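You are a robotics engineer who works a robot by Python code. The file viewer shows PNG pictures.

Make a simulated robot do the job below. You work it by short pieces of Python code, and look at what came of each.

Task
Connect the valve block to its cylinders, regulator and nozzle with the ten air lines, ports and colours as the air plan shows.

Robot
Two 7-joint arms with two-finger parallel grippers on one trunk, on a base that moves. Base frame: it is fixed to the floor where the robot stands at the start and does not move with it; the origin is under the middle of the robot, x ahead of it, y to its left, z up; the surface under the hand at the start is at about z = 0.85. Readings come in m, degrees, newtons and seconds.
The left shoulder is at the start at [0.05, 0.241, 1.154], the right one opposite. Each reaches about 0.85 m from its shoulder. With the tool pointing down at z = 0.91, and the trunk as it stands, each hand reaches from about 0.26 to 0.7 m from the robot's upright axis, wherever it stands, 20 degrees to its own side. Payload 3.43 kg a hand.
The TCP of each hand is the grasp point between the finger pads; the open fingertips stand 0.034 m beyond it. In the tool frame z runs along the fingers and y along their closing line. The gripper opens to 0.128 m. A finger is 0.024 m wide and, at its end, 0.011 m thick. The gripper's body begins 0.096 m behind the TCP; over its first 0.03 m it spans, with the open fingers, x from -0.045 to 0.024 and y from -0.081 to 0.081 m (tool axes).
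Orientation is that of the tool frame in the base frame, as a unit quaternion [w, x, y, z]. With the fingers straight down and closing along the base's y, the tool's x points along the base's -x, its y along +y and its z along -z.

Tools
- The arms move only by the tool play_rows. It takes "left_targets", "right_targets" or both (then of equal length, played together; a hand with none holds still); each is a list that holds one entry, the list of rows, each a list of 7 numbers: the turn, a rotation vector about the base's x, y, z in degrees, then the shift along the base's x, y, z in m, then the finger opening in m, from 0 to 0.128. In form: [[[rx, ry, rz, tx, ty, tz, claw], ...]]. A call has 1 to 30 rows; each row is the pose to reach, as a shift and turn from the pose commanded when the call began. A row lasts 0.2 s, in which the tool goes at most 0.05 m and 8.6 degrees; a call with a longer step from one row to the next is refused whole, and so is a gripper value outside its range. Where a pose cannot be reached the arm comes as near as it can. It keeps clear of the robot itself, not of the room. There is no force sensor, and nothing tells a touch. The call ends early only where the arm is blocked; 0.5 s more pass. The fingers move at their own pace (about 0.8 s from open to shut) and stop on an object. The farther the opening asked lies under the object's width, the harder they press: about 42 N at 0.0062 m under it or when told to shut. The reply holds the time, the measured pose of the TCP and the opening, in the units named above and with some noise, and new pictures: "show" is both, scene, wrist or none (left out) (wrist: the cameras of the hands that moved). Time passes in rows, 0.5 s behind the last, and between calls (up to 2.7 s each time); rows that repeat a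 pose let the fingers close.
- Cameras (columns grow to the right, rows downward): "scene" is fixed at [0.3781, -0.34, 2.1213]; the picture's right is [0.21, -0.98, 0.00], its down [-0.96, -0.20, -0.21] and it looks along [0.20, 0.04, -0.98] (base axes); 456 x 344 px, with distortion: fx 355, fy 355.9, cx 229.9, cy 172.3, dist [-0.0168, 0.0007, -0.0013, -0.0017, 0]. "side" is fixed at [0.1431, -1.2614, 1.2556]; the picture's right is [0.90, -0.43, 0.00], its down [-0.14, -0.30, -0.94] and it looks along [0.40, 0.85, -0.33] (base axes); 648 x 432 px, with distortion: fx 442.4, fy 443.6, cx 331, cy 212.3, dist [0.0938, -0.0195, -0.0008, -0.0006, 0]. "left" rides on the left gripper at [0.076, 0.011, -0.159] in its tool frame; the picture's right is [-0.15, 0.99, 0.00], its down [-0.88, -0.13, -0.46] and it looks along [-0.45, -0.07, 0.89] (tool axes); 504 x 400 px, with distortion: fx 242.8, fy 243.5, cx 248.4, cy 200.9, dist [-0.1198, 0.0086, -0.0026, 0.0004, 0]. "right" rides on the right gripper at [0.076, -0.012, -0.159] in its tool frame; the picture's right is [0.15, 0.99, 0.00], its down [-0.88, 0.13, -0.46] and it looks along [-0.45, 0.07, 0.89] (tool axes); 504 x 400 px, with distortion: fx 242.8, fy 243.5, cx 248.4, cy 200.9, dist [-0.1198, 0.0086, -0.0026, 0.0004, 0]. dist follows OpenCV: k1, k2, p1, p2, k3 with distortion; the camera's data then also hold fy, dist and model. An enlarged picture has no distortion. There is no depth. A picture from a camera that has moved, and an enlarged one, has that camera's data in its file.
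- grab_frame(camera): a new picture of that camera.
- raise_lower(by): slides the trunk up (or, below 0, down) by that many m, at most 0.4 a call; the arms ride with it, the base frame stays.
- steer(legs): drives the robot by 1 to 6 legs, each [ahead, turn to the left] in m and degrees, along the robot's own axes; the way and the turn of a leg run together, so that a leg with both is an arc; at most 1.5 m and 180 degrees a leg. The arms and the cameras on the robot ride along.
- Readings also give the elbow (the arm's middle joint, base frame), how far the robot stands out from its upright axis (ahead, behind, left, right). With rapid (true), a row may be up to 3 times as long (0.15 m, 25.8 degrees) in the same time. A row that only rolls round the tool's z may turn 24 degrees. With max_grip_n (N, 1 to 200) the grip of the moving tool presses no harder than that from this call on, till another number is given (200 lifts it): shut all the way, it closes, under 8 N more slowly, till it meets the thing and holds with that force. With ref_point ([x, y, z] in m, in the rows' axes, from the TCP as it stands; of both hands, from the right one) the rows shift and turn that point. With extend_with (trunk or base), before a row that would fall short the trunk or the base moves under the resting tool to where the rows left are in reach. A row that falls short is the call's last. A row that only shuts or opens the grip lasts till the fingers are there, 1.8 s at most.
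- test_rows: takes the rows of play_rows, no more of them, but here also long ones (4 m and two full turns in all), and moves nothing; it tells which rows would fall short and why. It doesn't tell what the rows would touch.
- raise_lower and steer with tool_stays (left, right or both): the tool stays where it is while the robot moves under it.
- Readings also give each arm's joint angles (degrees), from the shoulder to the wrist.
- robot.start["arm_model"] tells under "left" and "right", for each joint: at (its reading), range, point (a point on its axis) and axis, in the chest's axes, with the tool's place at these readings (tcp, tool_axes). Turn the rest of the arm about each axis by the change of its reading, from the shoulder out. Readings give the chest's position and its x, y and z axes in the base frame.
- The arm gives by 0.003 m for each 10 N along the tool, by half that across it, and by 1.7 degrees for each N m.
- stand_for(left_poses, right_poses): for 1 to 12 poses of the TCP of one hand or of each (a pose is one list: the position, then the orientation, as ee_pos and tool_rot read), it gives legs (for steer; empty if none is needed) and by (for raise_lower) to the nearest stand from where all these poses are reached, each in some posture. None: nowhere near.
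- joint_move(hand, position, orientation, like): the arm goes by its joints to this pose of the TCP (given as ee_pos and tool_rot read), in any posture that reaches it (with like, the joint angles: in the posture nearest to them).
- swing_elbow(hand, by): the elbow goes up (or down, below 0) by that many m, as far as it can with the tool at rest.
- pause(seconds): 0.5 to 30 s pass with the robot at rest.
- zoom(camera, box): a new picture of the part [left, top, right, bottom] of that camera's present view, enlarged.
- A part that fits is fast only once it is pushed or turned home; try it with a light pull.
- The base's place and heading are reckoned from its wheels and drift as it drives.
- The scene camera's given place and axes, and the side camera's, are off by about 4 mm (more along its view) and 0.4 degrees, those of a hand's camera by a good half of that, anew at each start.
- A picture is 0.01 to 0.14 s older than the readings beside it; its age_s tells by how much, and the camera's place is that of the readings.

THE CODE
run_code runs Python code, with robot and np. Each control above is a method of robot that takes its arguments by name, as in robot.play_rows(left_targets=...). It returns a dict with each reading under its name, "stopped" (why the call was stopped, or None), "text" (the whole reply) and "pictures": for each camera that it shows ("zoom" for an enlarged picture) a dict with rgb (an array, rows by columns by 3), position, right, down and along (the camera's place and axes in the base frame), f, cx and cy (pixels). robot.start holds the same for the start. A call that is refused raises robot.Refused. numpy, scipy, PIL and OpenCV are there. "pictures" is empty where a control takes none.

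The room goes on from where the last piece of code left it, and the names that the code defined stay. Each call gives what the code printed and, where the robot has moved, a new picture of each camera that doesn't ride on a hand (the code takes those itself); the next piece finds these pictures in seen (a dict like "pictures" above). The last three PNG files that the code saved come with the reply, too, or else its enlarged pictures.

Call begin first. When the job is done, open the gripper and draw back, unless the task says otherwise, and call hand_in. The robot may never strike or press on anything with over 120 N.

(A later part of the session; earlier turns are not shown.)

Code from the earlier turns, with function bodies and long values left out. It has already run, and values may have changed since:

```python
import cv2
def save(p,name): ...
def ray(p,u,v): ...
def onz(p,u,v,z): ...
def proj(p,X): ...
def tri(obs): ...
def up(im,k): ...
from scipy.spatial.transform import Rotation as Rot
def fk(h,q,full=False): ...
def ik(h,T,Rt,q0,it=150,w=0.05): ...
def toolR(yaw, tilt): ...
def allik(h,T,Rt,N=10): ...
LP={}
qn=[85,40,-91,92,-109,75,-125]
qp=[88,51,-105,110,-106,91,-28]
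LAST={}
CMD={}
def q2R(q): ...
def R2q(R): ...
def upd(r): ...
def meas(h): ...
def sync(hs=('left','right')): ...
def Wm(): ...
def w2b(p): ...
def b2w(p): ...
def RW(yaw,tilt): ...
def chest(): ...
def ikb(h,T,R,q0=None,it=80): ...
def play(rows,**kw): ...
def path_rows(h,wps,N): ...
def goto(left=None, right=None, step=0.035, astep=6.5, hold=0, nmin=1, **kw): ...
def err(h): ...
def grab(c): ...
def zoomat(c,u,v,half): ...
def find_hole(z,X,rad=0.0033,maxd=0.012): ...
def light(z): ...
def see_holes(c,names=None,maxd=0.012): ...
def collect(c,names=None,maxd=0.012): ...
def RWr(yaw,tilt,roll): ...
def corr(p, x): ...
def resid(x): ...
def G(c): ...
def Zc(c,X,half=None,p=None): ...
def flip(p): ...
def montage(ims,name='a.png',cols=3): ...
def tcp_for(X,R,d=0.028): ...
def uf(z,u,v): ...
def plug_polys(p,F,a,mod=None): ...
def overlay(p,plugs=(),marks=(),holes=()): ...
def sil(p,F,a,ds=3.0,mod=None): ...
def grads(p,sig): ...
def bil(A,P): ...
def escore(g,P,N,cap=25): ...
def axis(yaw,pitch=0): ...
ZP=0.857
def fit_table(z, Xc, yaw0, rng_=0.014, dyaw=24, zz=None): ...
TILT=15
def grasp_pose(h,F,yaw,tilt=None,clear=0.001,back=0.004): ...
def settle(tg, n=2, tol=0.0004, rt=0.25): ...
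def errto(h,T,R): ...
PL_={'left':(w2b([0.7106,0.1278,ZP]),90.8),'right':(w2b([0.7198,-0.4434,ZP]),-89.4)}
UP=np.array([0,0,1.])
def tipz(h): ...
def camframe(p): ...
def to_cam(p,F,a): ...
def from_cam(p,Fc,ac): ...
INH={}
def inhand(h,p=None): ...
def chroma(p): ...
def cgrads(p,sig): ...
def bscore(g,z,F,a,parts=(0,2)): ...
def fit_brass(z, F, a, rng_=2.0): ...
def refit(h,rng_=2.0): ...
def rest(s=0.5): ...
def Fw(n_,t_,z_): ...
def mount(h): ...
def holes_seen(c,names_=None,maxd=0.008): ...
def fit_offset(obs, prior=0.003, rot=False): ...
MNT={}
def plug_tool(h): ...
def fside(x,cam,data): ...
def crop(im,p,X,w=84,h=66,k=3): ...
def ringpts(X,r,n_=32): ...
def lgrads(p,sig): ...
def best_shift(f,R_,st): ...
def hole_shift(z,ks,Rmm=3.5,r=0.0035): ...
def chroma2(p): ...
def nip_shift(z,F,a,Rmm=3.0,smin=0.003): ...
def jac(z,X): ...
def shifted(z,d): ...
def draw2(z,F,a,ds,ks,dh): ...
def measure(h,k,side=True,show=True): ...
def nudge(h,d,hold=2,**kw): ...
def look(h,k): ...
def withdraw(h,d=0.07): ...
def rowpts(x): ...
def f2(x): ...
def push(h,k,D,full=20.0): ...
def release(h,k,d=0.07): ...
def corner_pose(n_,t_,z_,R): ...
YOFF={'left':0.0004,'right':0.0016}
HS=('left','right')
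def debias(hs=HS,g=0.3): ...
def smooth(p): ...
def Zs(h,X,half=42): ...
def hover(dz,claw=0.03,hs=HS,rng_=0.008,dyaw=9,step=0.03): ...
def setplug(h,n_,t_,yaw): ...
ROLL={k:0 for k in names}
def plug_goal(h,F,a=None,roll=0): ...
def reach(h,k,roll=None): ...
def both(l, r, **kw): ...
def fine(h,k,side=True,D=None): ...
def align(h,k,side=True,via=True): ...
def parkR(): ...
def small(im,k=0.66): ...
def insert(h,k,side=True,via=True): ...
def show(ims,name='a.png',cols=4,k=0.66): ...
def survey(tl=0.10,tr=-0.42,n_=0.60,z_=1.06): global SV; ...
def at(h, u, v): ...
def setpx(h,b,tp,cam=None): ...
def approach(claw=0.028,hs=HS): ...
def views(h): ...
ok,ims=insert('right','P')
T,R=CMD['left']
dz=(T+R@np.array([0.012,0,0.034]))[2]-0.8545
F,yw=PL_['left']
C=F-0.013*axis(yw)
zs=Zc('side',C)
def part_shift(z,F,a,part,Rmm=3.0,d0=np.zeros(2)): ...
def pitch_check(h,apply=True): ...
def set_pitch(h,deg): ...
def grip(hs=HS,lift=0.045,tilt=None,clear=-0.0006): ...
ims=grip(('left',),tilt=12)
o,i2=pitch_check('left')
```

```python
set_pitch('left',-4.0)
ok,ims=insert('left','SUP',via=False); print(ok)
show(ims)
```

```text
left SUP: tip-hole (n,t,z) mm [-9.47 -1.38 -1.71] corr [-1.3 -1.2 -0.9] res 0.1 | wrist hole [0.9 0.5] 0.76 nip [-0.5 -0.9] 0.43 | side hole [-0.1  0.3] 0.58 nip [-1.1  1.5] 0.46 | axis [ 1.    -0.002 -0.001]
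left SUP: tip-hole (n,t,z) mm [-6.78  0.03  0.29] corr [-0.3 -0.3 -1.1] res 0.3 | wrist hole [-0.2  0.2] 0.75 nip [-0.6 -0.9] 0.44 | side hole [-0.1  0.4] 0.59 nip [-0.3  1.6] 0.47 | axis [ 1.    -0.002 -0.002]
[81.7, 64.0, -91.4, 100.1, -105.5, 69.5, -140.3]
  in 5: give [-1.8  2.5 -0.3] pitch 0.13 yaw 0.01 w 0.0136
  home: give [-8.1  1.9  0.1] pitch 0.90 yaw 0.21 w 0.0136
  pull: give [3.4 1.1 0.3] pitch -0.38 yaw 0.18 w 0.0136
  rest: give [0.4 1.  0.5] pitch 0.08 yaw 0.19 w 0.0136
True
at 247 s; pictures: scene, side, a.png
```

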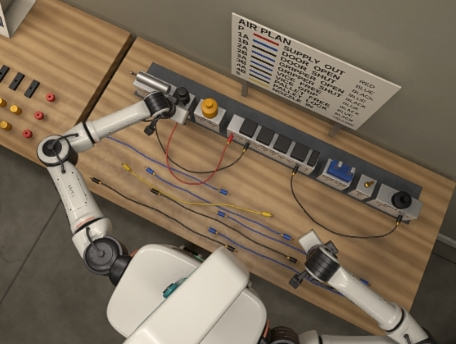

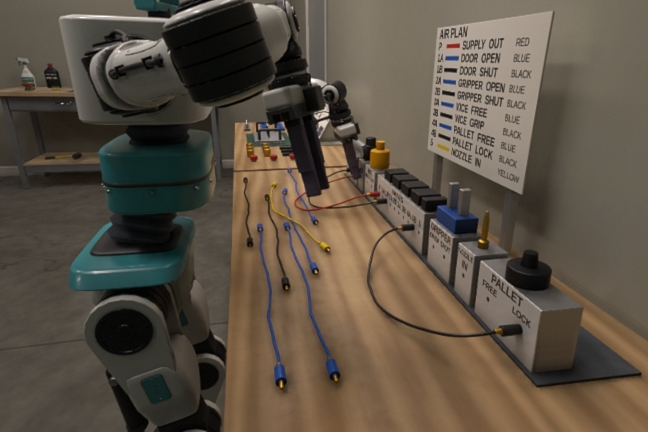

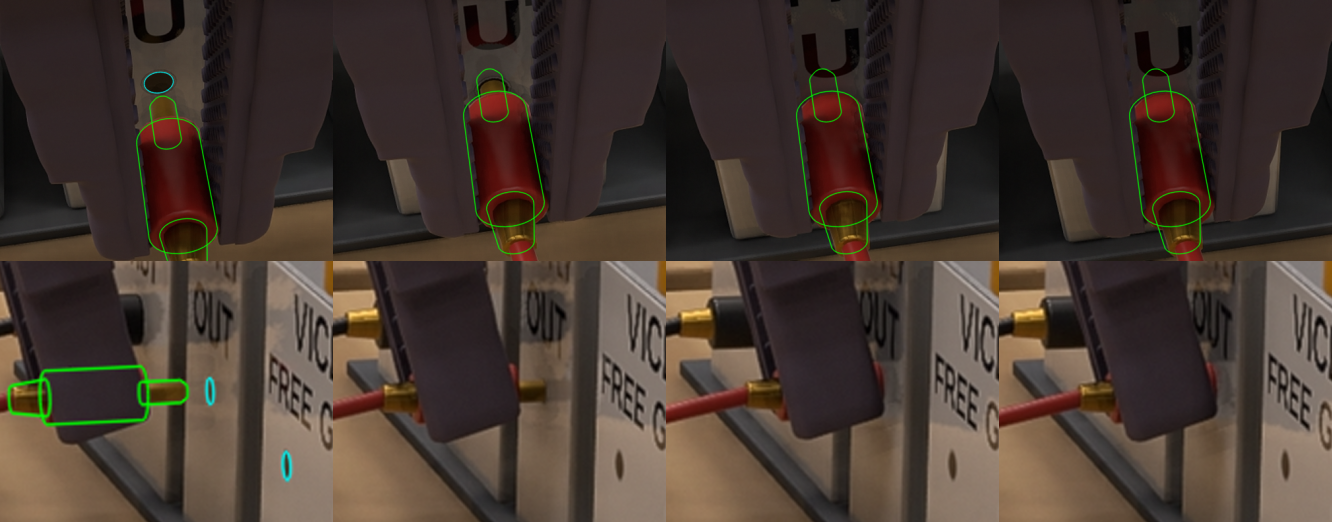

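```python
release('left','SUP')
survey(tl=0.22,tr=-0.17)
```

```text
at 252 s; pictures: scene, side, s.png
```

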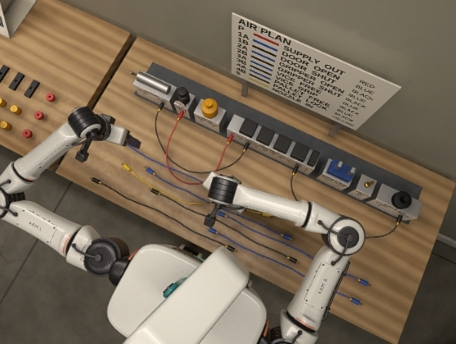

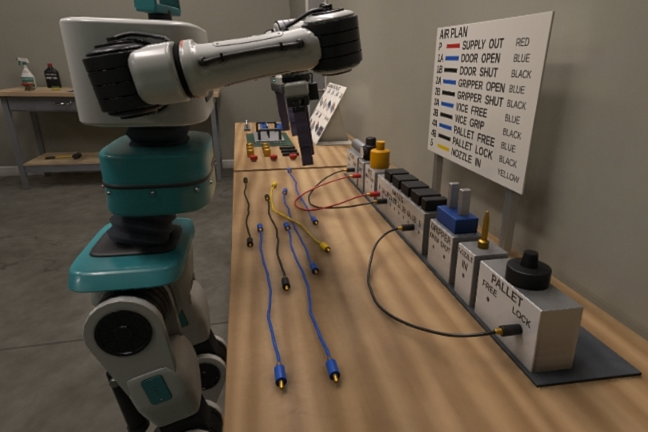

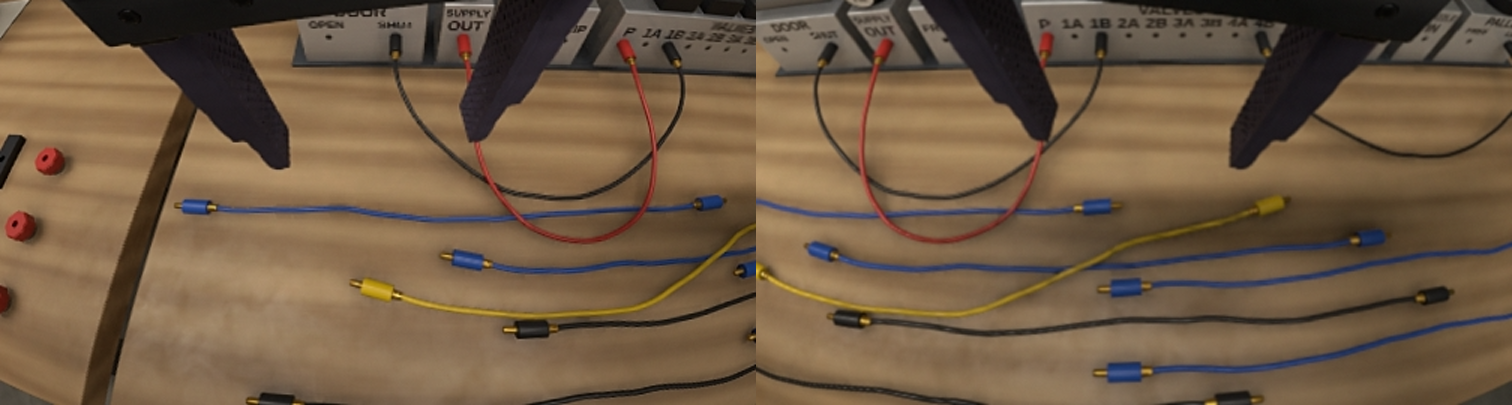

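```python
def pick_reach(hs=HS):
    for h in hs:
        for dz in (0,0.08):
            T,R=grasp_pose(h,*PL_[h]); q,e,m=ikb(h,T+UP*dz,R,qp); print('pick reach',h,dz,q.round(),round(e*1000,1),round(m))
def grip(hs=HS,lift=0.045,tilt=None,clear=-0.0006,slack=0.012):
    tg={h:grasp_pose(h,*PL_[h],tilt=tilt,clear=clear) for h in hs}
    goto(**{h:(T,R,None) for h,(T,R) in tg.items()},hold=2,step=0.008)
    for h in hs:
        F,yw=PL_[h]; C=F-0.013*axis(yw); z=Zs(h,C); F2,y2,sc=fit_table(z,C,yw,0.002,0)
        T,R=CMD[h]; ft=R.T@(F2-T); at=R.T@axis(y2); print(h,'at grip',ft,at,round(sc,2),'tipz',round(tipz(h),4),'err',err(h)[0].round(1))
        ft[1]=YOFF[h]; at[1]=-0.003; at/=np.linalg.norm(at); o,M=MNT[h]; INH[h]=(M.T@(ft-o),M.T@at)
    goto(**{h:(None,None,0.018) for h in hs},hold=1); goto(**{h:(None,None,0.005) for h in hs},hold=4)
    goto(**{h:(CMD[h][0]+UP*0.008-0.2*slack*axis(PL_[h][1]),None,None) for h in hs},step=0.004)
    goto(**{h:(CMD[h][0]+UP*(lift-0.008)-0.8*slack*axis(PL_[h][1]),None,None) for h in hs},step=0.008,hold=2); debias(hs)
    return held(hs)
def held(hs=HS):
    ims=[]
    for h in hs:
        p=G(h);F,a=inhand(h,p); z=Zc(h,F-0.013*a,p=p); dp,s_=nip_shift(z,F,a,2); print(h,'width',LAST[h+'_gripper_width'],'nipple shift px',dp.round(1)); ims.append(overlay(z,[(F,a)]))
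    return ims
setpx('left',(196,207),(175,205));setpx('right',(1098,207),(1124,206))
pick_reach()
ims=approach(0.026)
show(ims+[flip(G('left')),flip(G('right'))])
```

```text
left [0.6134 0.4118 0.857 ] 88
right [ 0.6222 -0.1333  0.857 ] -89
pick reach left 0 [  59.   90.  -77.   92. -107.   72.  -84.] 0.0 43
pick reach left 0.08 [  68.   93.  -73.   95. -104.   85.  -87.] 0.0 30
pick reach right 0 [  85.  -17. -105.   71.  -91.   91.   -3.] 0.0 6
pick reach right 0.08 [  99.  -16. -104.   74.  -78.   92.   -3.] 0.0 7
left plug [0.6133 0.426  0.857 ] 90.2 score 0.58 moved [-0.5  1.2  0. ] err [ 1.1 -0.6  0.2]
right plug [ 0.6246 -0.145   0.857 ] -86.3 score 0.49 moved [2.2 1.2 0. ] err [ 0.2 -0.5 -0.8]
left plug [0.6137 0.4268 0.857 ] 90.0 score 0.53 moved [0.4 0.7 0. ] err [-0.4 -0.5 -0. ]
right plug [ 0.6247 -0.1449  0.857 ] -86.2 score 0.44 moved [0.1 0.1 0. ] err [ 0.2 -0.3 -0.1]
[[73.7, 90.5, -87.9, 92.8, -105.8, 77.2, -83.1], [88.0, -16.6, -102.8, 72.6, -89.6, 92.8, -4.6]]
at 257 s; pictures: scene, side, a.png
```

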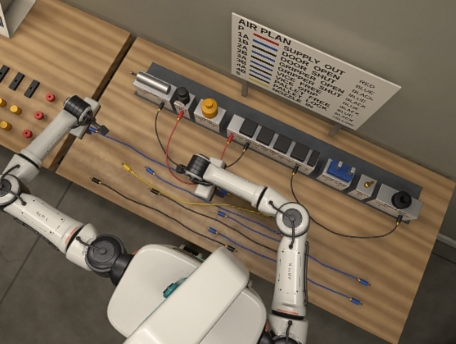

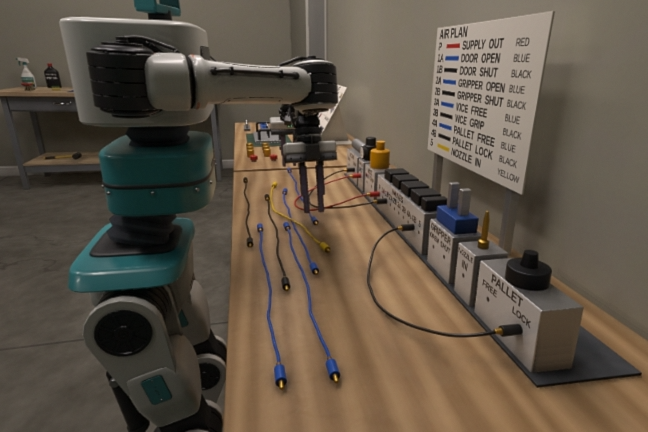

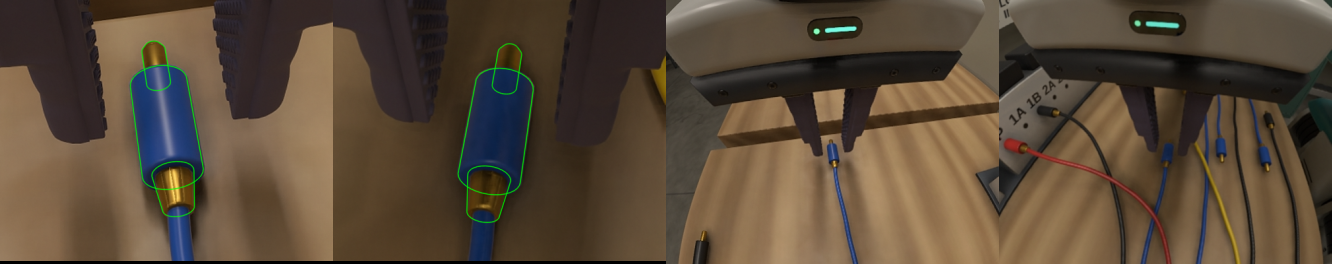

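```python
ims=grip(lift=0.04)
both((0.66,0.405,0.91,60,4),(0.66,-0.135,0.915,-55,3))
both((0.72,0.35,0.92,25,12),(0.72,-0.12,0.93,-25,8))
both((0.775,0.291,0.92,0,18),(0.78,-0.1015,0.926,0,10),hold=2); debias()
print(LAST['left_joint angles'],LAST['right_joint angles'])
show(ims+held()+[flip(G('left')),flip(G('right'))],cols=3,k=0.8)
```

```text
left at grip [-0.0151  0.      0.0334] [-0.9659 -0.004   0.2588] 0.53 tipz 0.8494 err [ 0.4  0.  -0. ]
right at grip [-0.0146  0.0018  0.0333] [-0.9659 -0.0051  0.2588] 0.42 tipz 0.8487 err [-0.6 -0.2 -0.6]
left width 0.0133 nipple shift px [-1.2  2.3]
right width 0.0134 nipple shift px [-5.4  1.7]
[78.8, 73.7, -86.2, 97.5, -117.0, 77.4, -153.8] [89.2, -1.2, -97.2, 76.2, -102.4, 69.9, -99.1]
left width 0.0133 nipple shift px [-1.8  3.4]
right width 0.0135 nipple shift px [-2.   1.2]
at 269 s; pictures: scene, side, a.png
```

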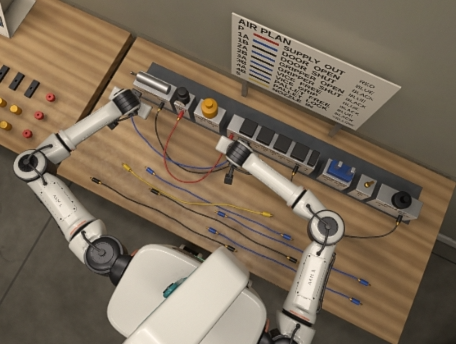

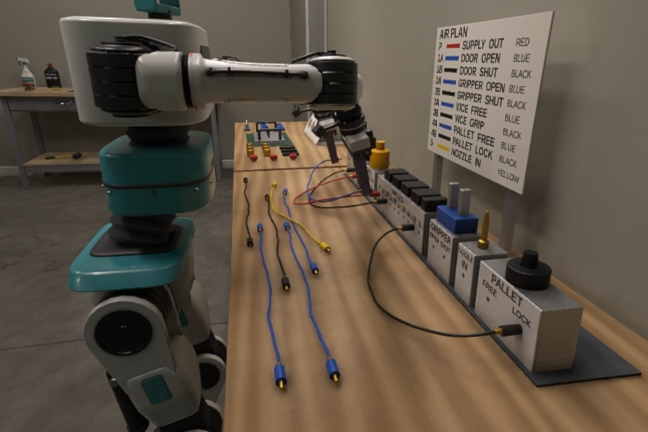

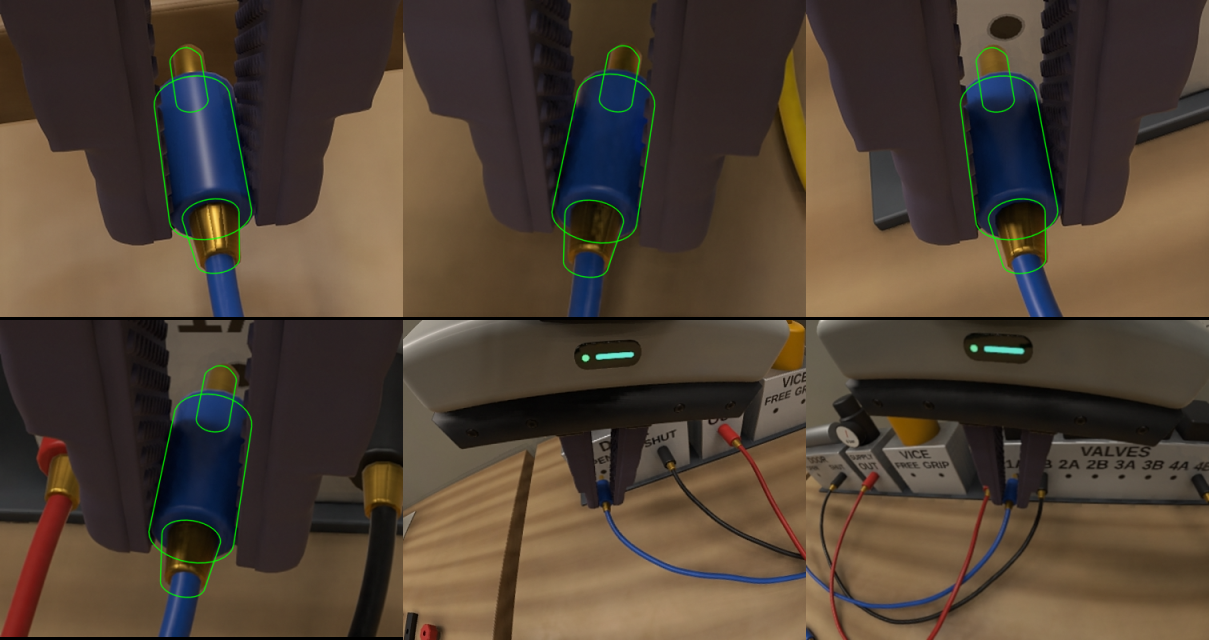

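```python
def nip_shift(z,F,a,Rmm=3.0): return part_shift(z,F,a,0,Rmm)
ROLL['1A']=8
D,ims=align('right','1A')
montage(ims)
```

```text
right 1A: tip-hole (n,t,z) mm [-9.19 -2.89 -1.24] corr [ 0.1 -1.5  1.6] res 5.6 | wrist hole [ 0.9 -0.2] 0.74 nip [-0.5  0.4] 0.44 | side hole [-0.1 -0.2] 0.59 nip [ 2.1 -3. ] 0.17 | axis [1.    0.001 0.002]
right 1A: tip-hole (n,t,z) mm [-6.39 -0.15 -1.17] corr [ 0.6 -2.   2.5] res 3.1 | wrist hole [ 1.5 -1.4] 0.73 nip [-0.4  0.4] 0.44 | side hole [-0.1 -0.2] 0.57 nip [ 2.1 -3. ] 0.27 | axis [ 1. -0. -0.]
right 1A: tip-hole (n,t,z) mm [-5.63  0.03 -0.65] corr [ 1.8 -1.4 -0. ] res 1.9 | wrist hole [ 1.2 -0.6] 0.73 nip [-0.4  0.4] 0.44 | side hole [-0.1 -0.1] 0.58 nip [ 2.7 -0.3] 0.32 | axis [1.    0.001 0.001]
right 1A: tip-hole (n,t,z) mm [-6.45  0.06 -0.81] corr [ 2.5 -1.1 -1.3] res 0.6 | wrist hole [ 1.1 -0.3] 0.72 nip [-0.4  0.4] 0.44 | side hole [-0.1 -0.2] 0.59 nip [2.9 1.2] 0.39 | axis [ 1.    -0.001  0.001]
[87.1, -4.4, -98.7, 69.3, -102.6, 69.2, -102.6]
at 276 s; pictures: scene, side, a.png
```

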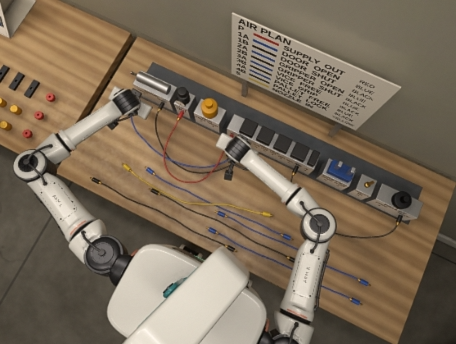

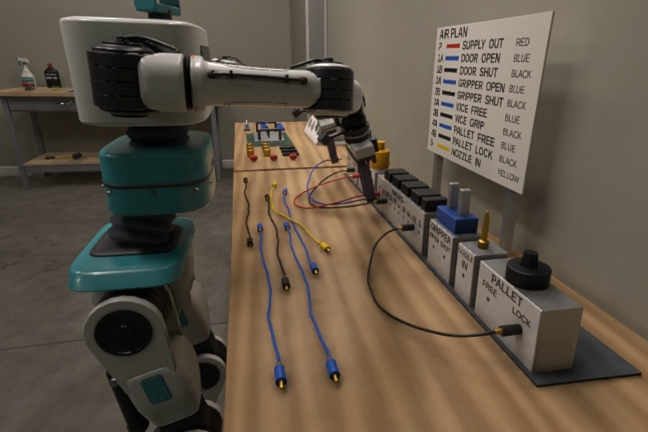

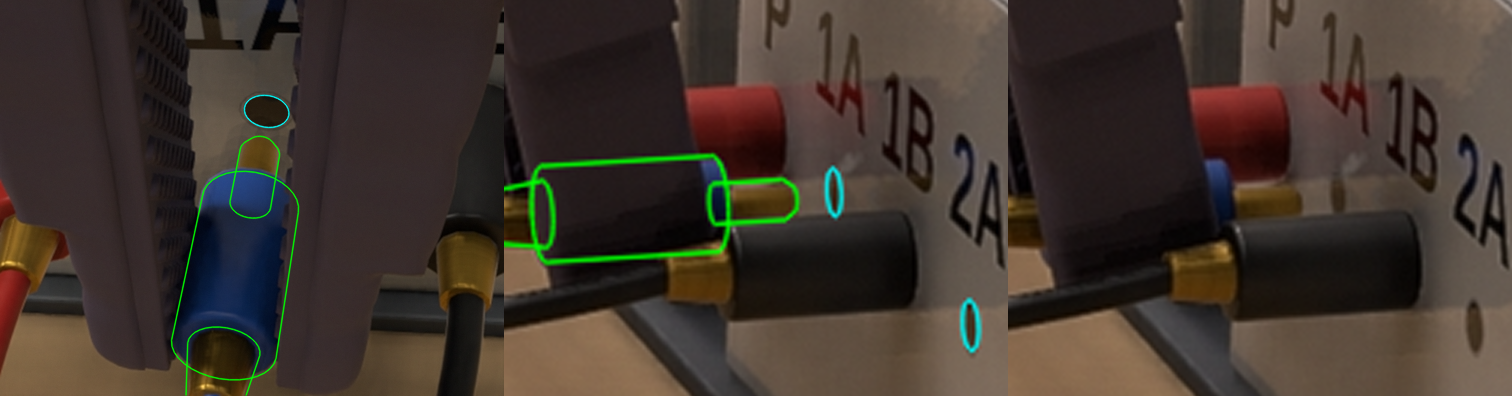

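```python
nudge('right',[0,0,1.0]);rest()
D,ims=measure('right','1A')
if np.hypot(D[1],D[2])<0.8:
    ok,i2=push('right','1A',D); print(ok)
    show([ims[0],i2[0],i2[1],i2[2],ims[1]]+i2[3:])
else: montage(ims)
```

```text
right 1A: tip-hole (n,t,z) mm [-6.21  0.18 -0.26] corr [ 3.1 -1.2 -2. ] res 0.4 | wrist hole [ 1.4 -0.3] 0.72 nip [-0.4  0.4] 0.44 | side hole [-0.1 -0.2] 0.59 nip [3.3 2.1] 0.52 | axis [1.    0.    0.003]
  in 5: give [-1.  -0.5  1.5] pitch 0.01 yaw -0.11 w 0.0134
  home: give [-6.4  0.3  1.6] pitch 0.79 yaw -0.09 w 0.0134
  pull: give [2.6 0.3 1. ] pitch -0.44 yaw -0.14 w 0.0134
  rest: give [-0.5  0.3  1.2] pitch -0.11 yaw -0.01 w 0.0134
True
at 284 s; pictures: scene, side, a.png
```

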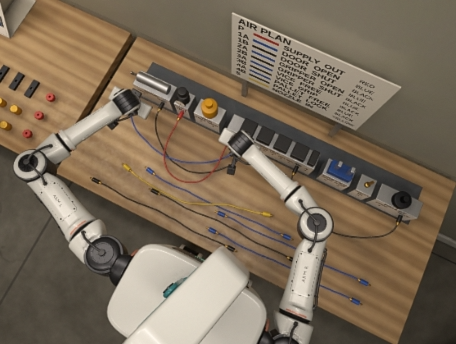

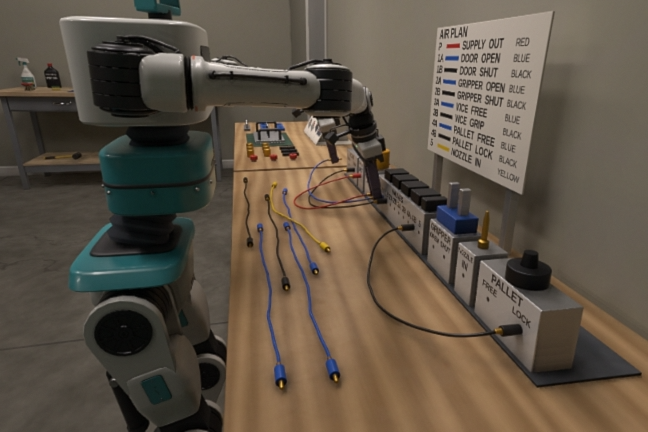

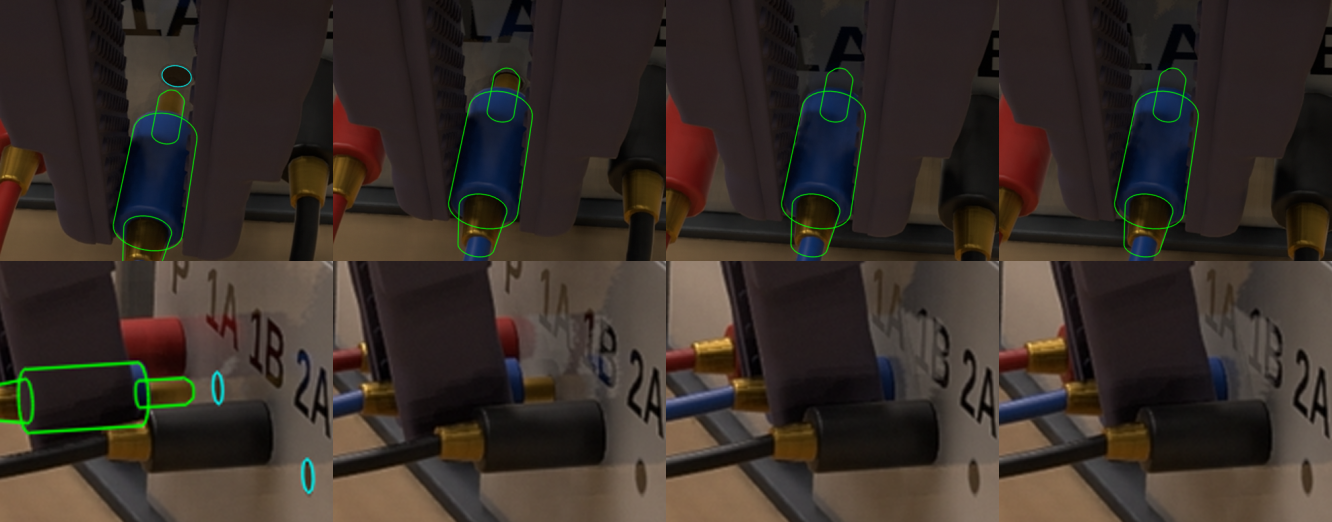

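```python
def parkR(): goto(right=(Fw(0.55,-0.47,1.09),RW(-30,TILT),0.03))
release('right','1A'); parkR()
ok,ims=insert('left','DO'); print(ok)
show(ims)
```

```text
left DO: tip-hole (n,t,z) mm [-8.68 -1.22 -0.7 ] corr [-0.1 -0.9 -0.5] res 0.0 | wrist hole [0.7 0.7] 0.74 nip [-0.4  0.6] 0.48 | side hole [-0.2  0.5] 0.47 nip [-0.1  1.2] 0.49 | axis [1.    0.    0.004]
left DO: tip-hole (n,t,z) mm [-6.45  0.02  0.2 ] corr [ 0.2 -0.5  0.1] res 0.1 | wrist hole [0.  0.2] 0.74 nip [-0.4  0.6] 0.48 | side hole [-0.2  0.6] 0.48 nip [0.2 0.6] 0.51 | axis [1.    0.002 0.003]
[76.8, 69.9, -86.5, 91.8, -117.8, 74.7, -154.6]
  in 5: give [-1.9  0.8  0. ] pitch 0.21 yaw 0.01 w 0.0133
  home: give [-8.3  0.5  1.5] pitch 0.99 yaw 0.40 w 0.0133
  pull: give [ 0.5 -0.3 -0.5] pitch -0.47 yaw -0.10 w 0.0133
  rest: give [-2.4 -0.3 -0.2] pitch 0.11 yaw 0.02 w 0.0133
True
at 302 s; pictures: scene, side, a.png
```

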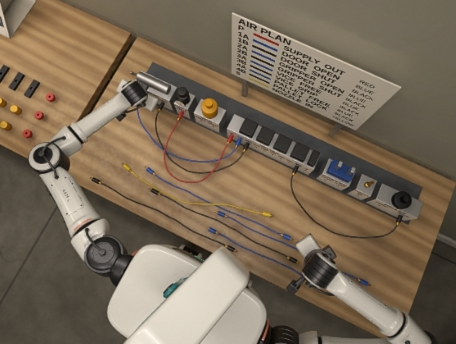

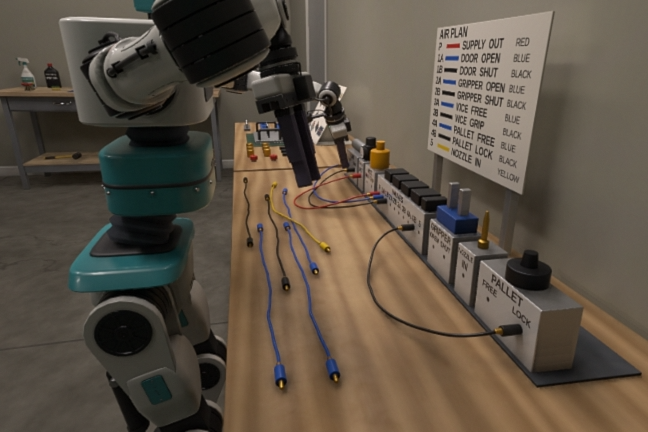

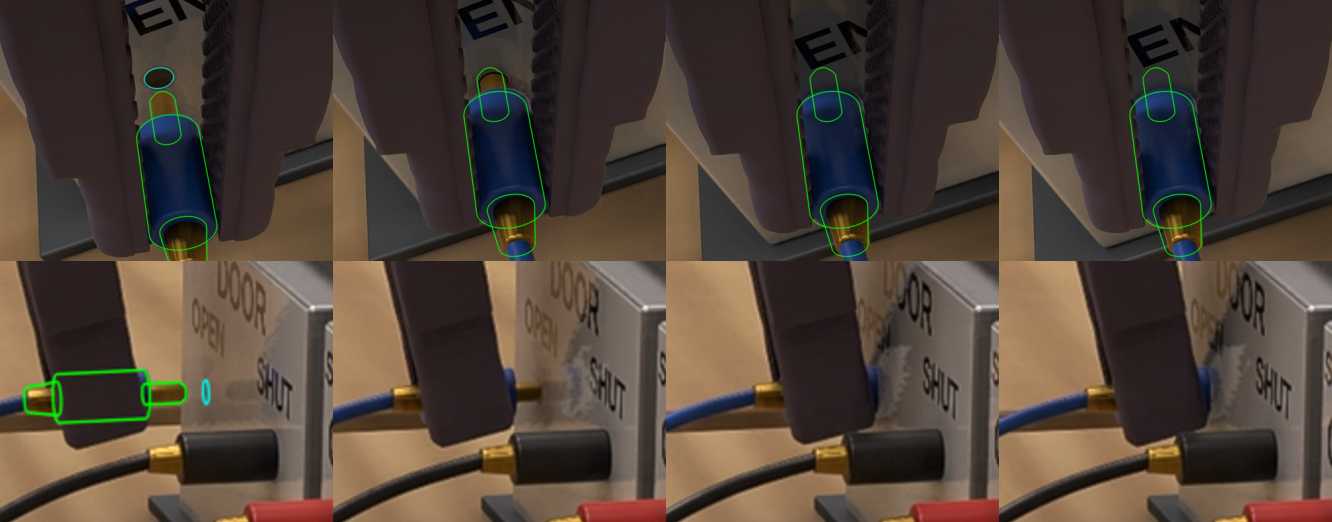

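```python
release('left','DO')
survey(tl=0.15,tr=-0.33)
```

```text
far from command right (array([ 5.5209,  5.8374, -3.8   ]), array([0.2528, 0.3814, 0.6249]))
at 306 s; pictures: scene, side, s.png
```

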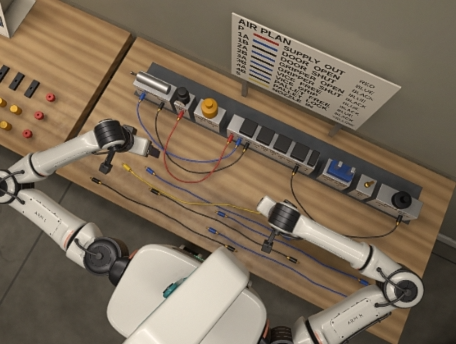

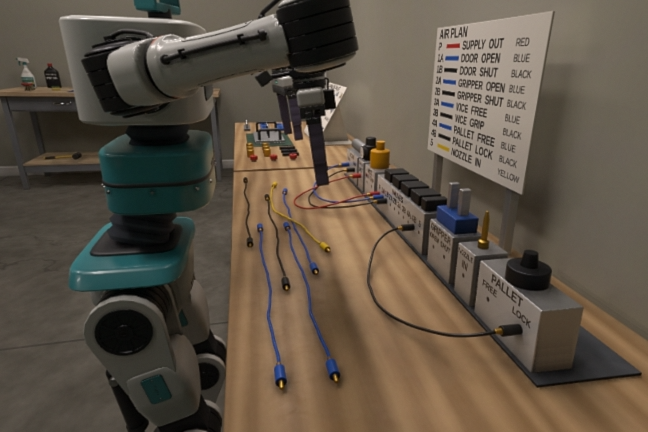

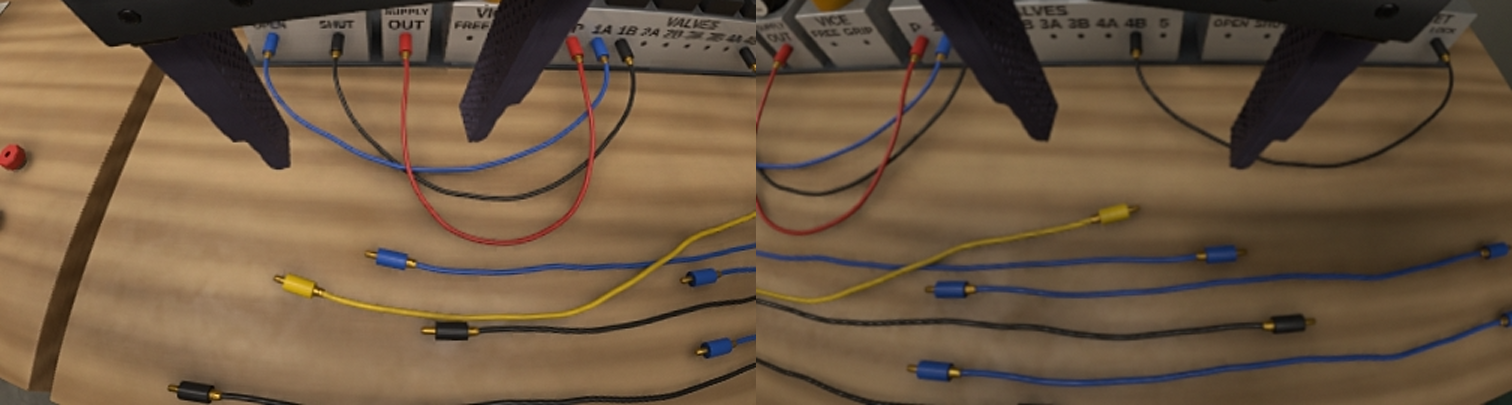

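```python
rest(); print(err('right'),LAST['right_joint angles'])
_play=play
def play(rows,**kw):
    r=_play(rows,**kw)
    extra=[l for l in r['text'].split('\n') if not any(l.startswith(k) for k in('time','left_','right_','trunk travel','robot x','stands','chest'))]
    if extra: print('NOTE',extra)
    return r
sync(['right'])
for d in ([0,0,0.004],[0,0.004,0],[0,0,-0.004],[0,-0.004,0]):
    goto(right=(CMD['right'][0]+np.array(d),None,None),hold=2); debias(['right'],0.33)
print(err('right'))
def parkR(): goto(right=(Fw(0.58,-0.50,1.09),RW(-35,TILT),0.03))
c,C=chest()
print(ikb('right',Fw(0.55,-0.47,1.09),RW(-30,TILT),qn),ikb('right',Fw(0.58,-0.50,1.09),RW(-35,TILT),qn))
for back in (0,0.06,0.10):
    s_=f'back {back}: '
    for k in ('y','b2','b3','k4','b4','k3'):
        for h,i,yw in (('left',0,90),('right',1,-90)):
            T,R=grasp_pose(h,Fw(LP[k][i][0]+0.008+back,LP[k][i][1],ZP)+0.013*axis(yw),yw)
            q,e,m=ikb(h,T,R,qp,50); q2,e2,m2=ikb(h,T+0.08*UP,R,qp,50); s_+=f'{k}{h[0]} {max(e,e2)*1000:.0f}/{min(m,m2):.0f}  '
    print(s_)
```

```text
(array([ 5.5704,  5.6436, -3.7   ]), array([0.2571, 0.2671, 0.6265])) [103.8, 34.8, -89.3, 125.1, -83.4, 91.5, -81.0]
NOTE ["right joints allow a turn about the tool's z of: [280.0, -90.0]"]
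NOTE ["right joints allow a turn about the tool's z of: [290.0, -90.0]"]
NOTE ["right joints allow a turn about the tool's z of: [280.0, -90.0]"]
NOTE ["right joints allow a turn about the tool's z of: [280.0, -90.0]"]
(array([ 0.1446, -0.266 , -0.6835]), array([ 0.0018, -0.0683,  0.0174]))
(array([120.9944,  65.1   , -94.7162, 143.    , -77.6626,  97.7066, -72.287 ]), np.float64(0.011595367674816146), np.float64(1.0)) (array([118.3188,  68.6314, -95.5609, 138.6518, -82.209 ,  99.6371, -76.9542]), np.float64(1.4213381644524998e-16), np.float64(5.348236053571469))
back 0: yl 0/11  yr 0/28  b2l 0/12  b2r 0/16  b3l 0/27  b3r 0/17  k4l 31/1  k4r 0/2  b4l 0/18  b4r 0/6  k3l 0/7  k3r 0/19  
back 0.06: yl 0/19  yr 0/27  b2l 0/19  b2r 0/25  b3l 0/28  b3r 0/21  k4l 0/9  k4r 0/13  b4l 0/26  b4r 0/16  k3l 0/15  k3r 0/24  
back 0.1: yl 0/20  yr 0/25  b2l 0/21  b2r 0/25  b3l 0/27  b3r 0/21  k4l 0/17  k4r 0/22  b4l 0/29  b4r 0/21  k3l 0/21  k3r 0/25
at 310 s; pictures: scene, side
```

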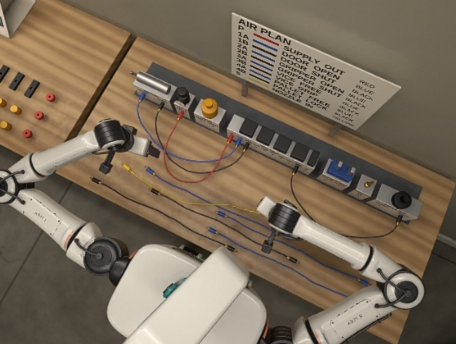

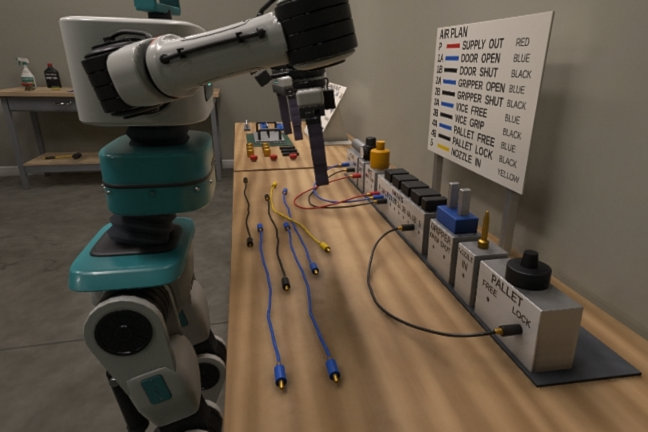

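```python
def play(rows,**kw):
    r=_play(rows,**kw)
    extra=[l for l in r['text'].split('\n') if not any(l.startswith(k) for k in('time','left_','right_','trunk travel','robot x','stands','chest','left joints allow','right joints allow'))]
    if extra: print('NOTE',extra)
    return r
def parkR(): goto(right=(Fw(0.61,-0.42,1.09),RW(-25,TILT),0.03),hold=2); debias(['right'])
SV['right']=G('right')
setpx('left',(298,286),(275,278));setpx('right',(1114,214),(1139,209))
ims=approach(0.027)
show(ims+[flip(G('left')),flip(G('right'))])
```

```text
left [0.5453 0.2251 0.857 ] 76
right [ 0.6173 -0.3037  0.857 ] -79
left plug [0.5489 0.2379 0.857 ] 76.7 score 0.53 moved [0.3 0.2 0. ] err [ 0.9  0.3 -0.2]
right plug [ 0.624  -0.3149  0.857 ] -75.7 score 0.49 moved [4.3 1.6 0. ] err [-0.7 -1.  -0.1]
left plug [0.5492 0.2391 0.857 ] 76.8 score 0.49 moved [0.4 1.2 0. ] err [-0.3 -0.4  0. ]
right plug [ 0.6232 -0.3149  0.857 ] -75.6 score 0.46 moved [-0.8  0.   0. ] err [-0.5  0.6  0.6]
[[68.3, 94.5, -86.6, 135.1, -115.1, 83.7, -58.4], [93.7, 14.7, -107.4, 109.4, -94.6, 88.2, -9.8]]
at 314 s; pictures: scene, side, a.png
```

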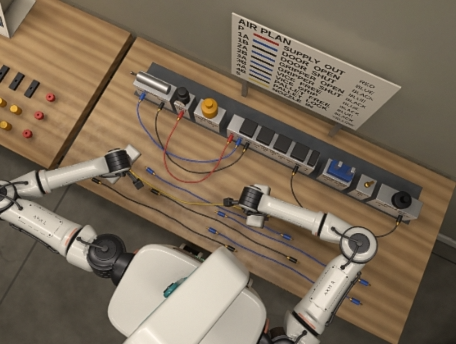

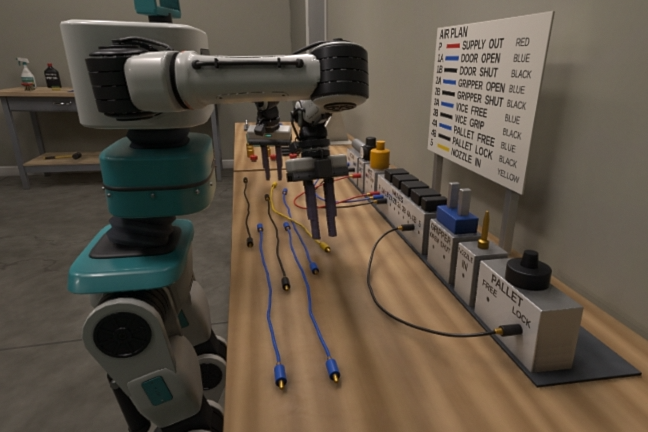

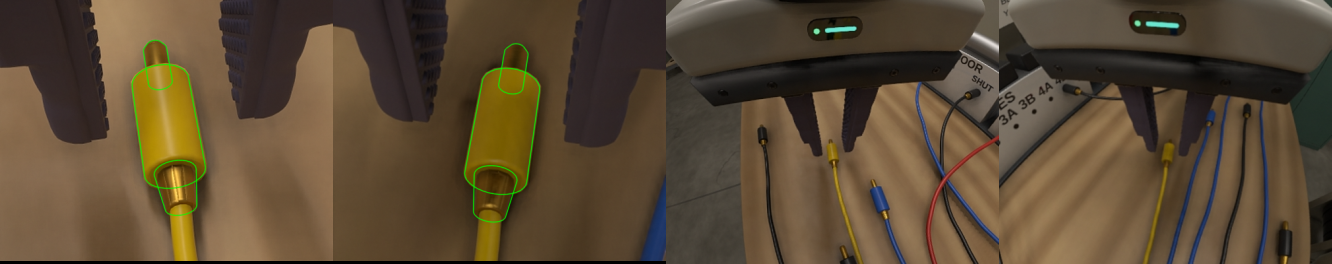

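```python
ims=grip(lift=0.05)
both((0.61,0.20,0.99,65),(0.65,-0.315,0.99,-65))
both((0.68,-0.05,1.01,50),(0.68,-0.52,1.01,-50),step=0.025)
both((0.76,-0.26,0.99,20,-6),(0.76,-0.59,0.99,-20))
both((0.78,-0.345,0.935,0,-12),(0.78,-0.562,0.935,0),hold=2); debias()
print(LAST['left_joint angles'],LAST['right_joint angles'])
show(ims+held()+[flip(G('left')),flip(G('right'))],cols=3,k=0.8)
```

```text
left at grip [-0.0153  0.0008  0.0334] [-0.9659 -0.0056  0.2588] 0.48 tipz 0.8497 err [-0.6 -0.7  0.3]
right at grip [-0.0154  0.0017  0.0335] [-0.9659  0.0003  0.2588] 0.46 tipz 0.8498 err [ 0.3 -0.7  0.5]
left width 0.0137 nipple shift px [-3.4  1.4]
right width 0.0134 nipple shift px [-2.6  1.9]
[88.4, -1.3, -93.3, 75.6, -103.5, 72.1, -98.1] [97.2, 64.0, -103.4, 102.5, -97.9, 70.8, -140.8]
left width 0.0137 nipple shift px [-2.6  0.4]
right width 0.0134 nipple shift px [-3.   1.1]
at 329 s; pictures: scene, side, a.png
```

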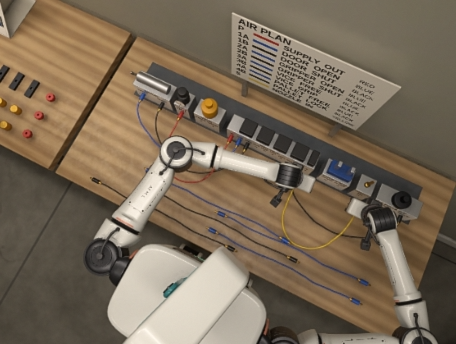

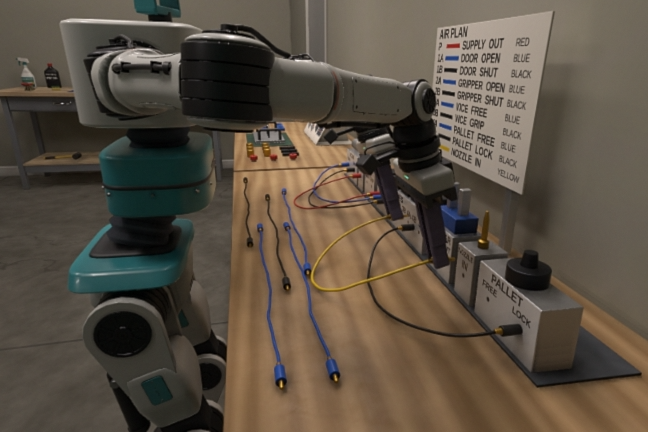

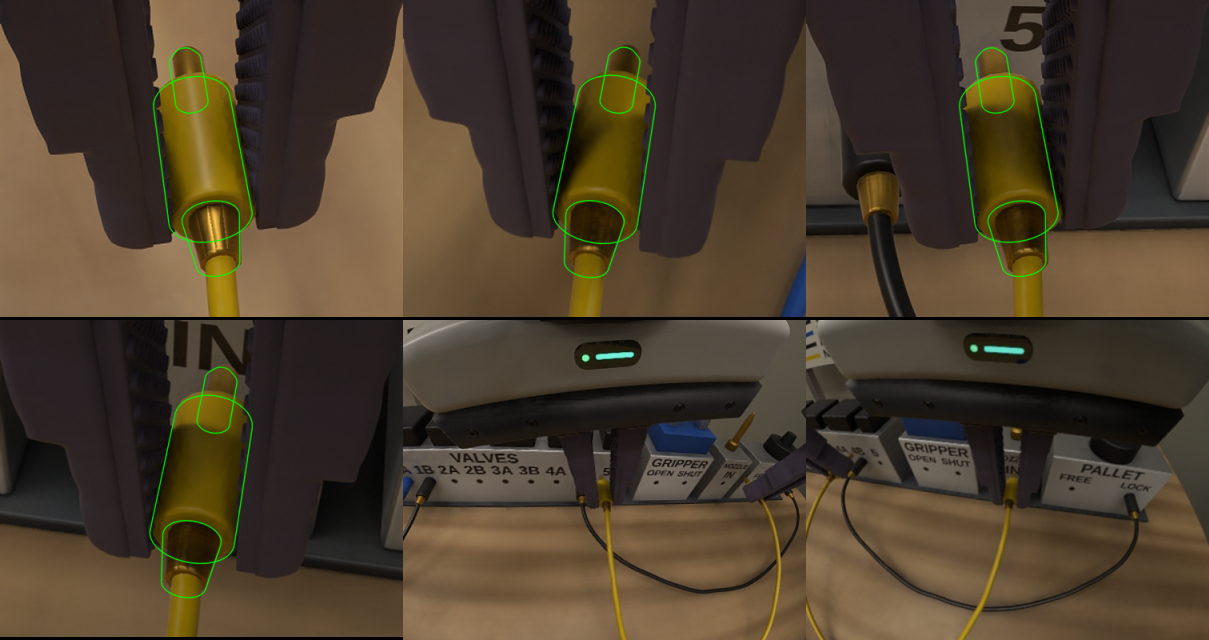

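```python
ok,ims=insert('right','NOZ'); print(ok)
show(ims)
```

```text
right NOZ: tip-hole (n,t,z) mm [-8.67  0.57 -1.26] corr [ 0.9  0.7 -0. ] res 0.1 | wrist hole [-1.  -0.3] 0.65 nip [-0.4  0.4] 0.47 | side hole [ 0.2 -0. ] 0.50 nip [ 0.7 -0.5] 0.52 | axis [1.    0.001 0.001]
right NOZ: tip-hole (n,t,z) mm [-6.42  0.2   0.04] corr [ 1.6  0.2 -0.5] res 0.2 | wrist hole [-0.3 -0.4] 0.72 nip [-0.3  0.4] 0.48 | side hole [ 0.2 -0. ] 0.49 nip [1.7 0.3] 0.53 | axis [1.    0.002 0.   ]
[92.8, 60.6, -104.3, 98.3, -100.0, 66.3, -140.4]
  in 5: give [-1.5 -0.  -0.5] pitch 0.24 yaw -0.10 w 0.0134
  home: give [-7.2  0.1  1.3] pitch 0.92 yaw -0.11 w 0.0134
  pull: give [ 2.6 -0.3  0.5] pitch -0.21 yaw -0.09 w 0.0134
  rest: give [-0.4 -0.2  0.7] pitch 0.10 yaw -0.13 w 0.0134
True
at 341 s; pictures: scene, side, a.png
```

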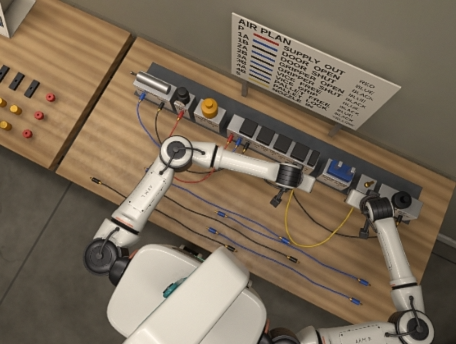

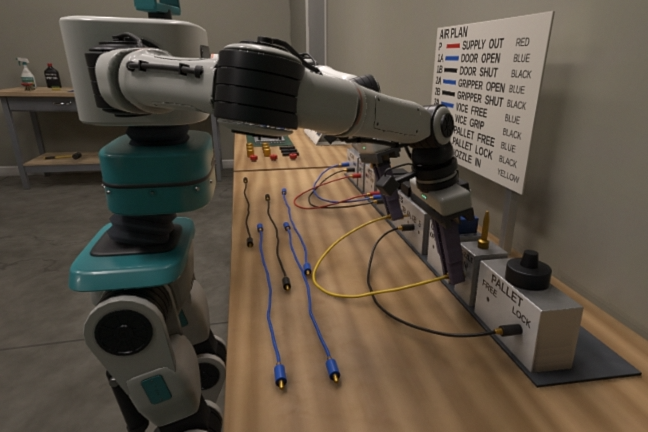

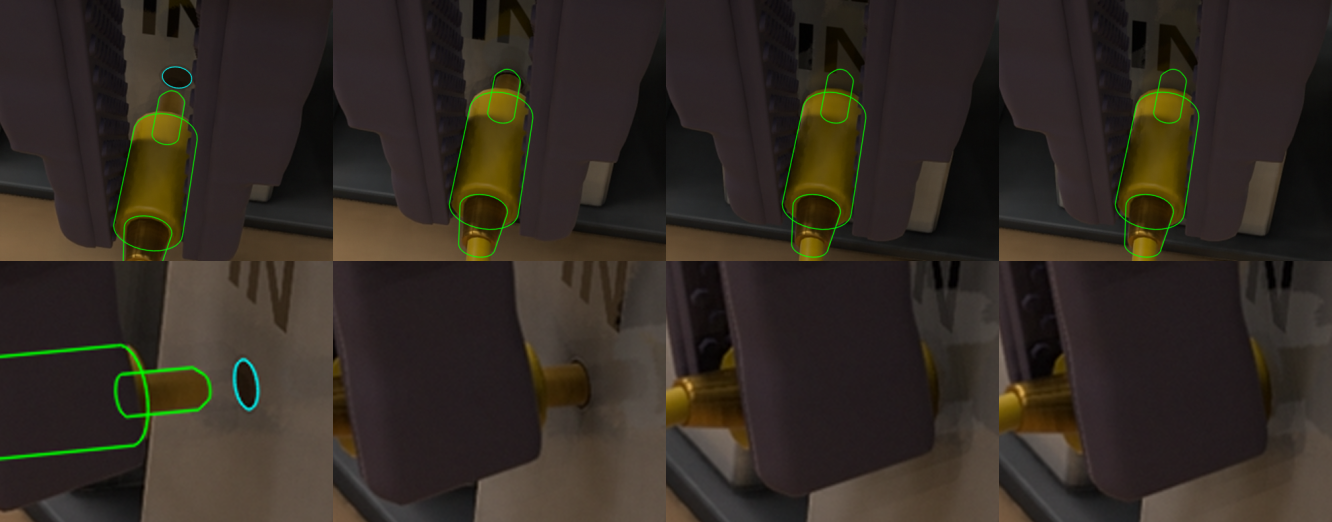

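```python
def parkR(tt=-0.42): goto(right=(Fw(0.61,tt,1.09),RW(-25,TILT),0.03),hold=2); debias(['right'])
release('right','NOZ'); parkR(-0.57)
ok,ims=insert('left','5'); print(ok)
show(ims)
```

```text
left 5: tip-hole (n,t,z) mm [-10.02   0.76  -0.89] corr [-1.4  0.4 -0.3] res 0.2 | wrist hole [-0.7  1.4] 0.73 nip [-0.5  0.2] 0.48 | side hole [ 0. -0.] 0.67 nip [-1.5  0.2] 0.52 | axis [ 1.     0.002 -0.001]
left 5: tip-hole (n,t,z) mm [-6.33 -0.24 -0.34] corr [-1.1  1.5 -0.9] res 0.1 | wrist hole [-1.9  1.6] 0.72 nip [-0.5  0.2] 0.48 | side hole [ 0.2 -0. ] 0.55 nip [-1.6  0.4] 0.52 | axis [ 1.     0.002 -0.   ]
[84.4, -5.3, -95.5, 67.0, -105.1, 68.1, -101.8]
  in 5: give [-2.4  0.2 -0.6] pitch 0.36 yaw -0.13 w 0.0137
  home: give [-8.1  1.2  0.7] pitch 0.94 yaw -0.28 w 0.0137
  pull: give [ 1.4  0.4 -0.6] pitch -0.49 yaw -0.08 w 0.0137
  rest: give [-1.2  1.4 -0.8] pitch 0.00 yaw 0.00 w 0.0137
True
at 356 s; pictures: scene, side, a.png
```

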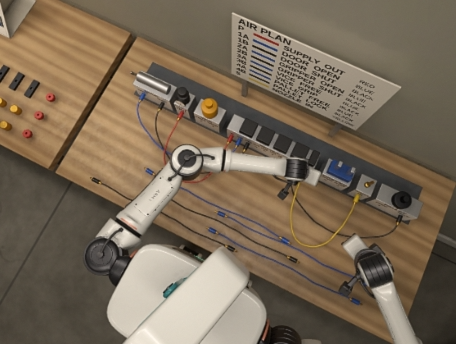

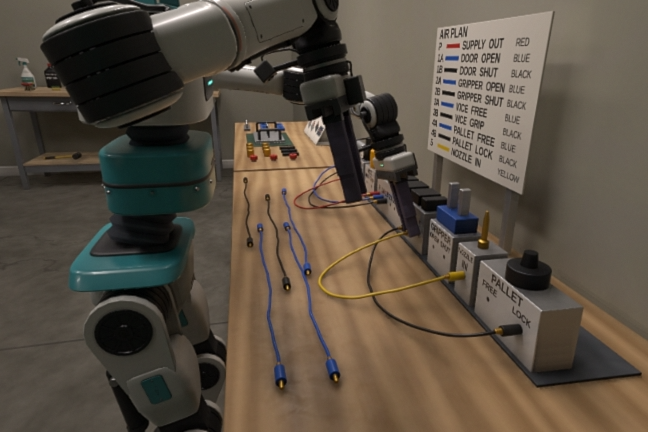

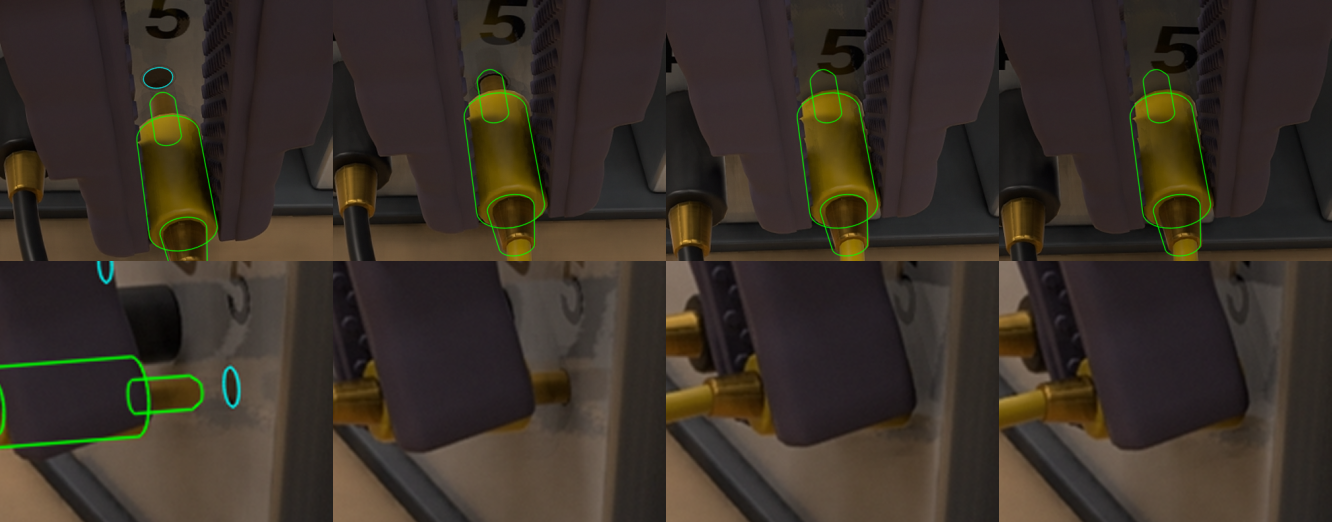

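```python
release('left','5')
goto(left=(Fw(0.68,-0.15,1.05),RW(0,TILT),None))
survey(tl=0.05,tr=-0.42,z_=1.05)
```

```text
at 363 s; pictures: scene, side, s.png
```

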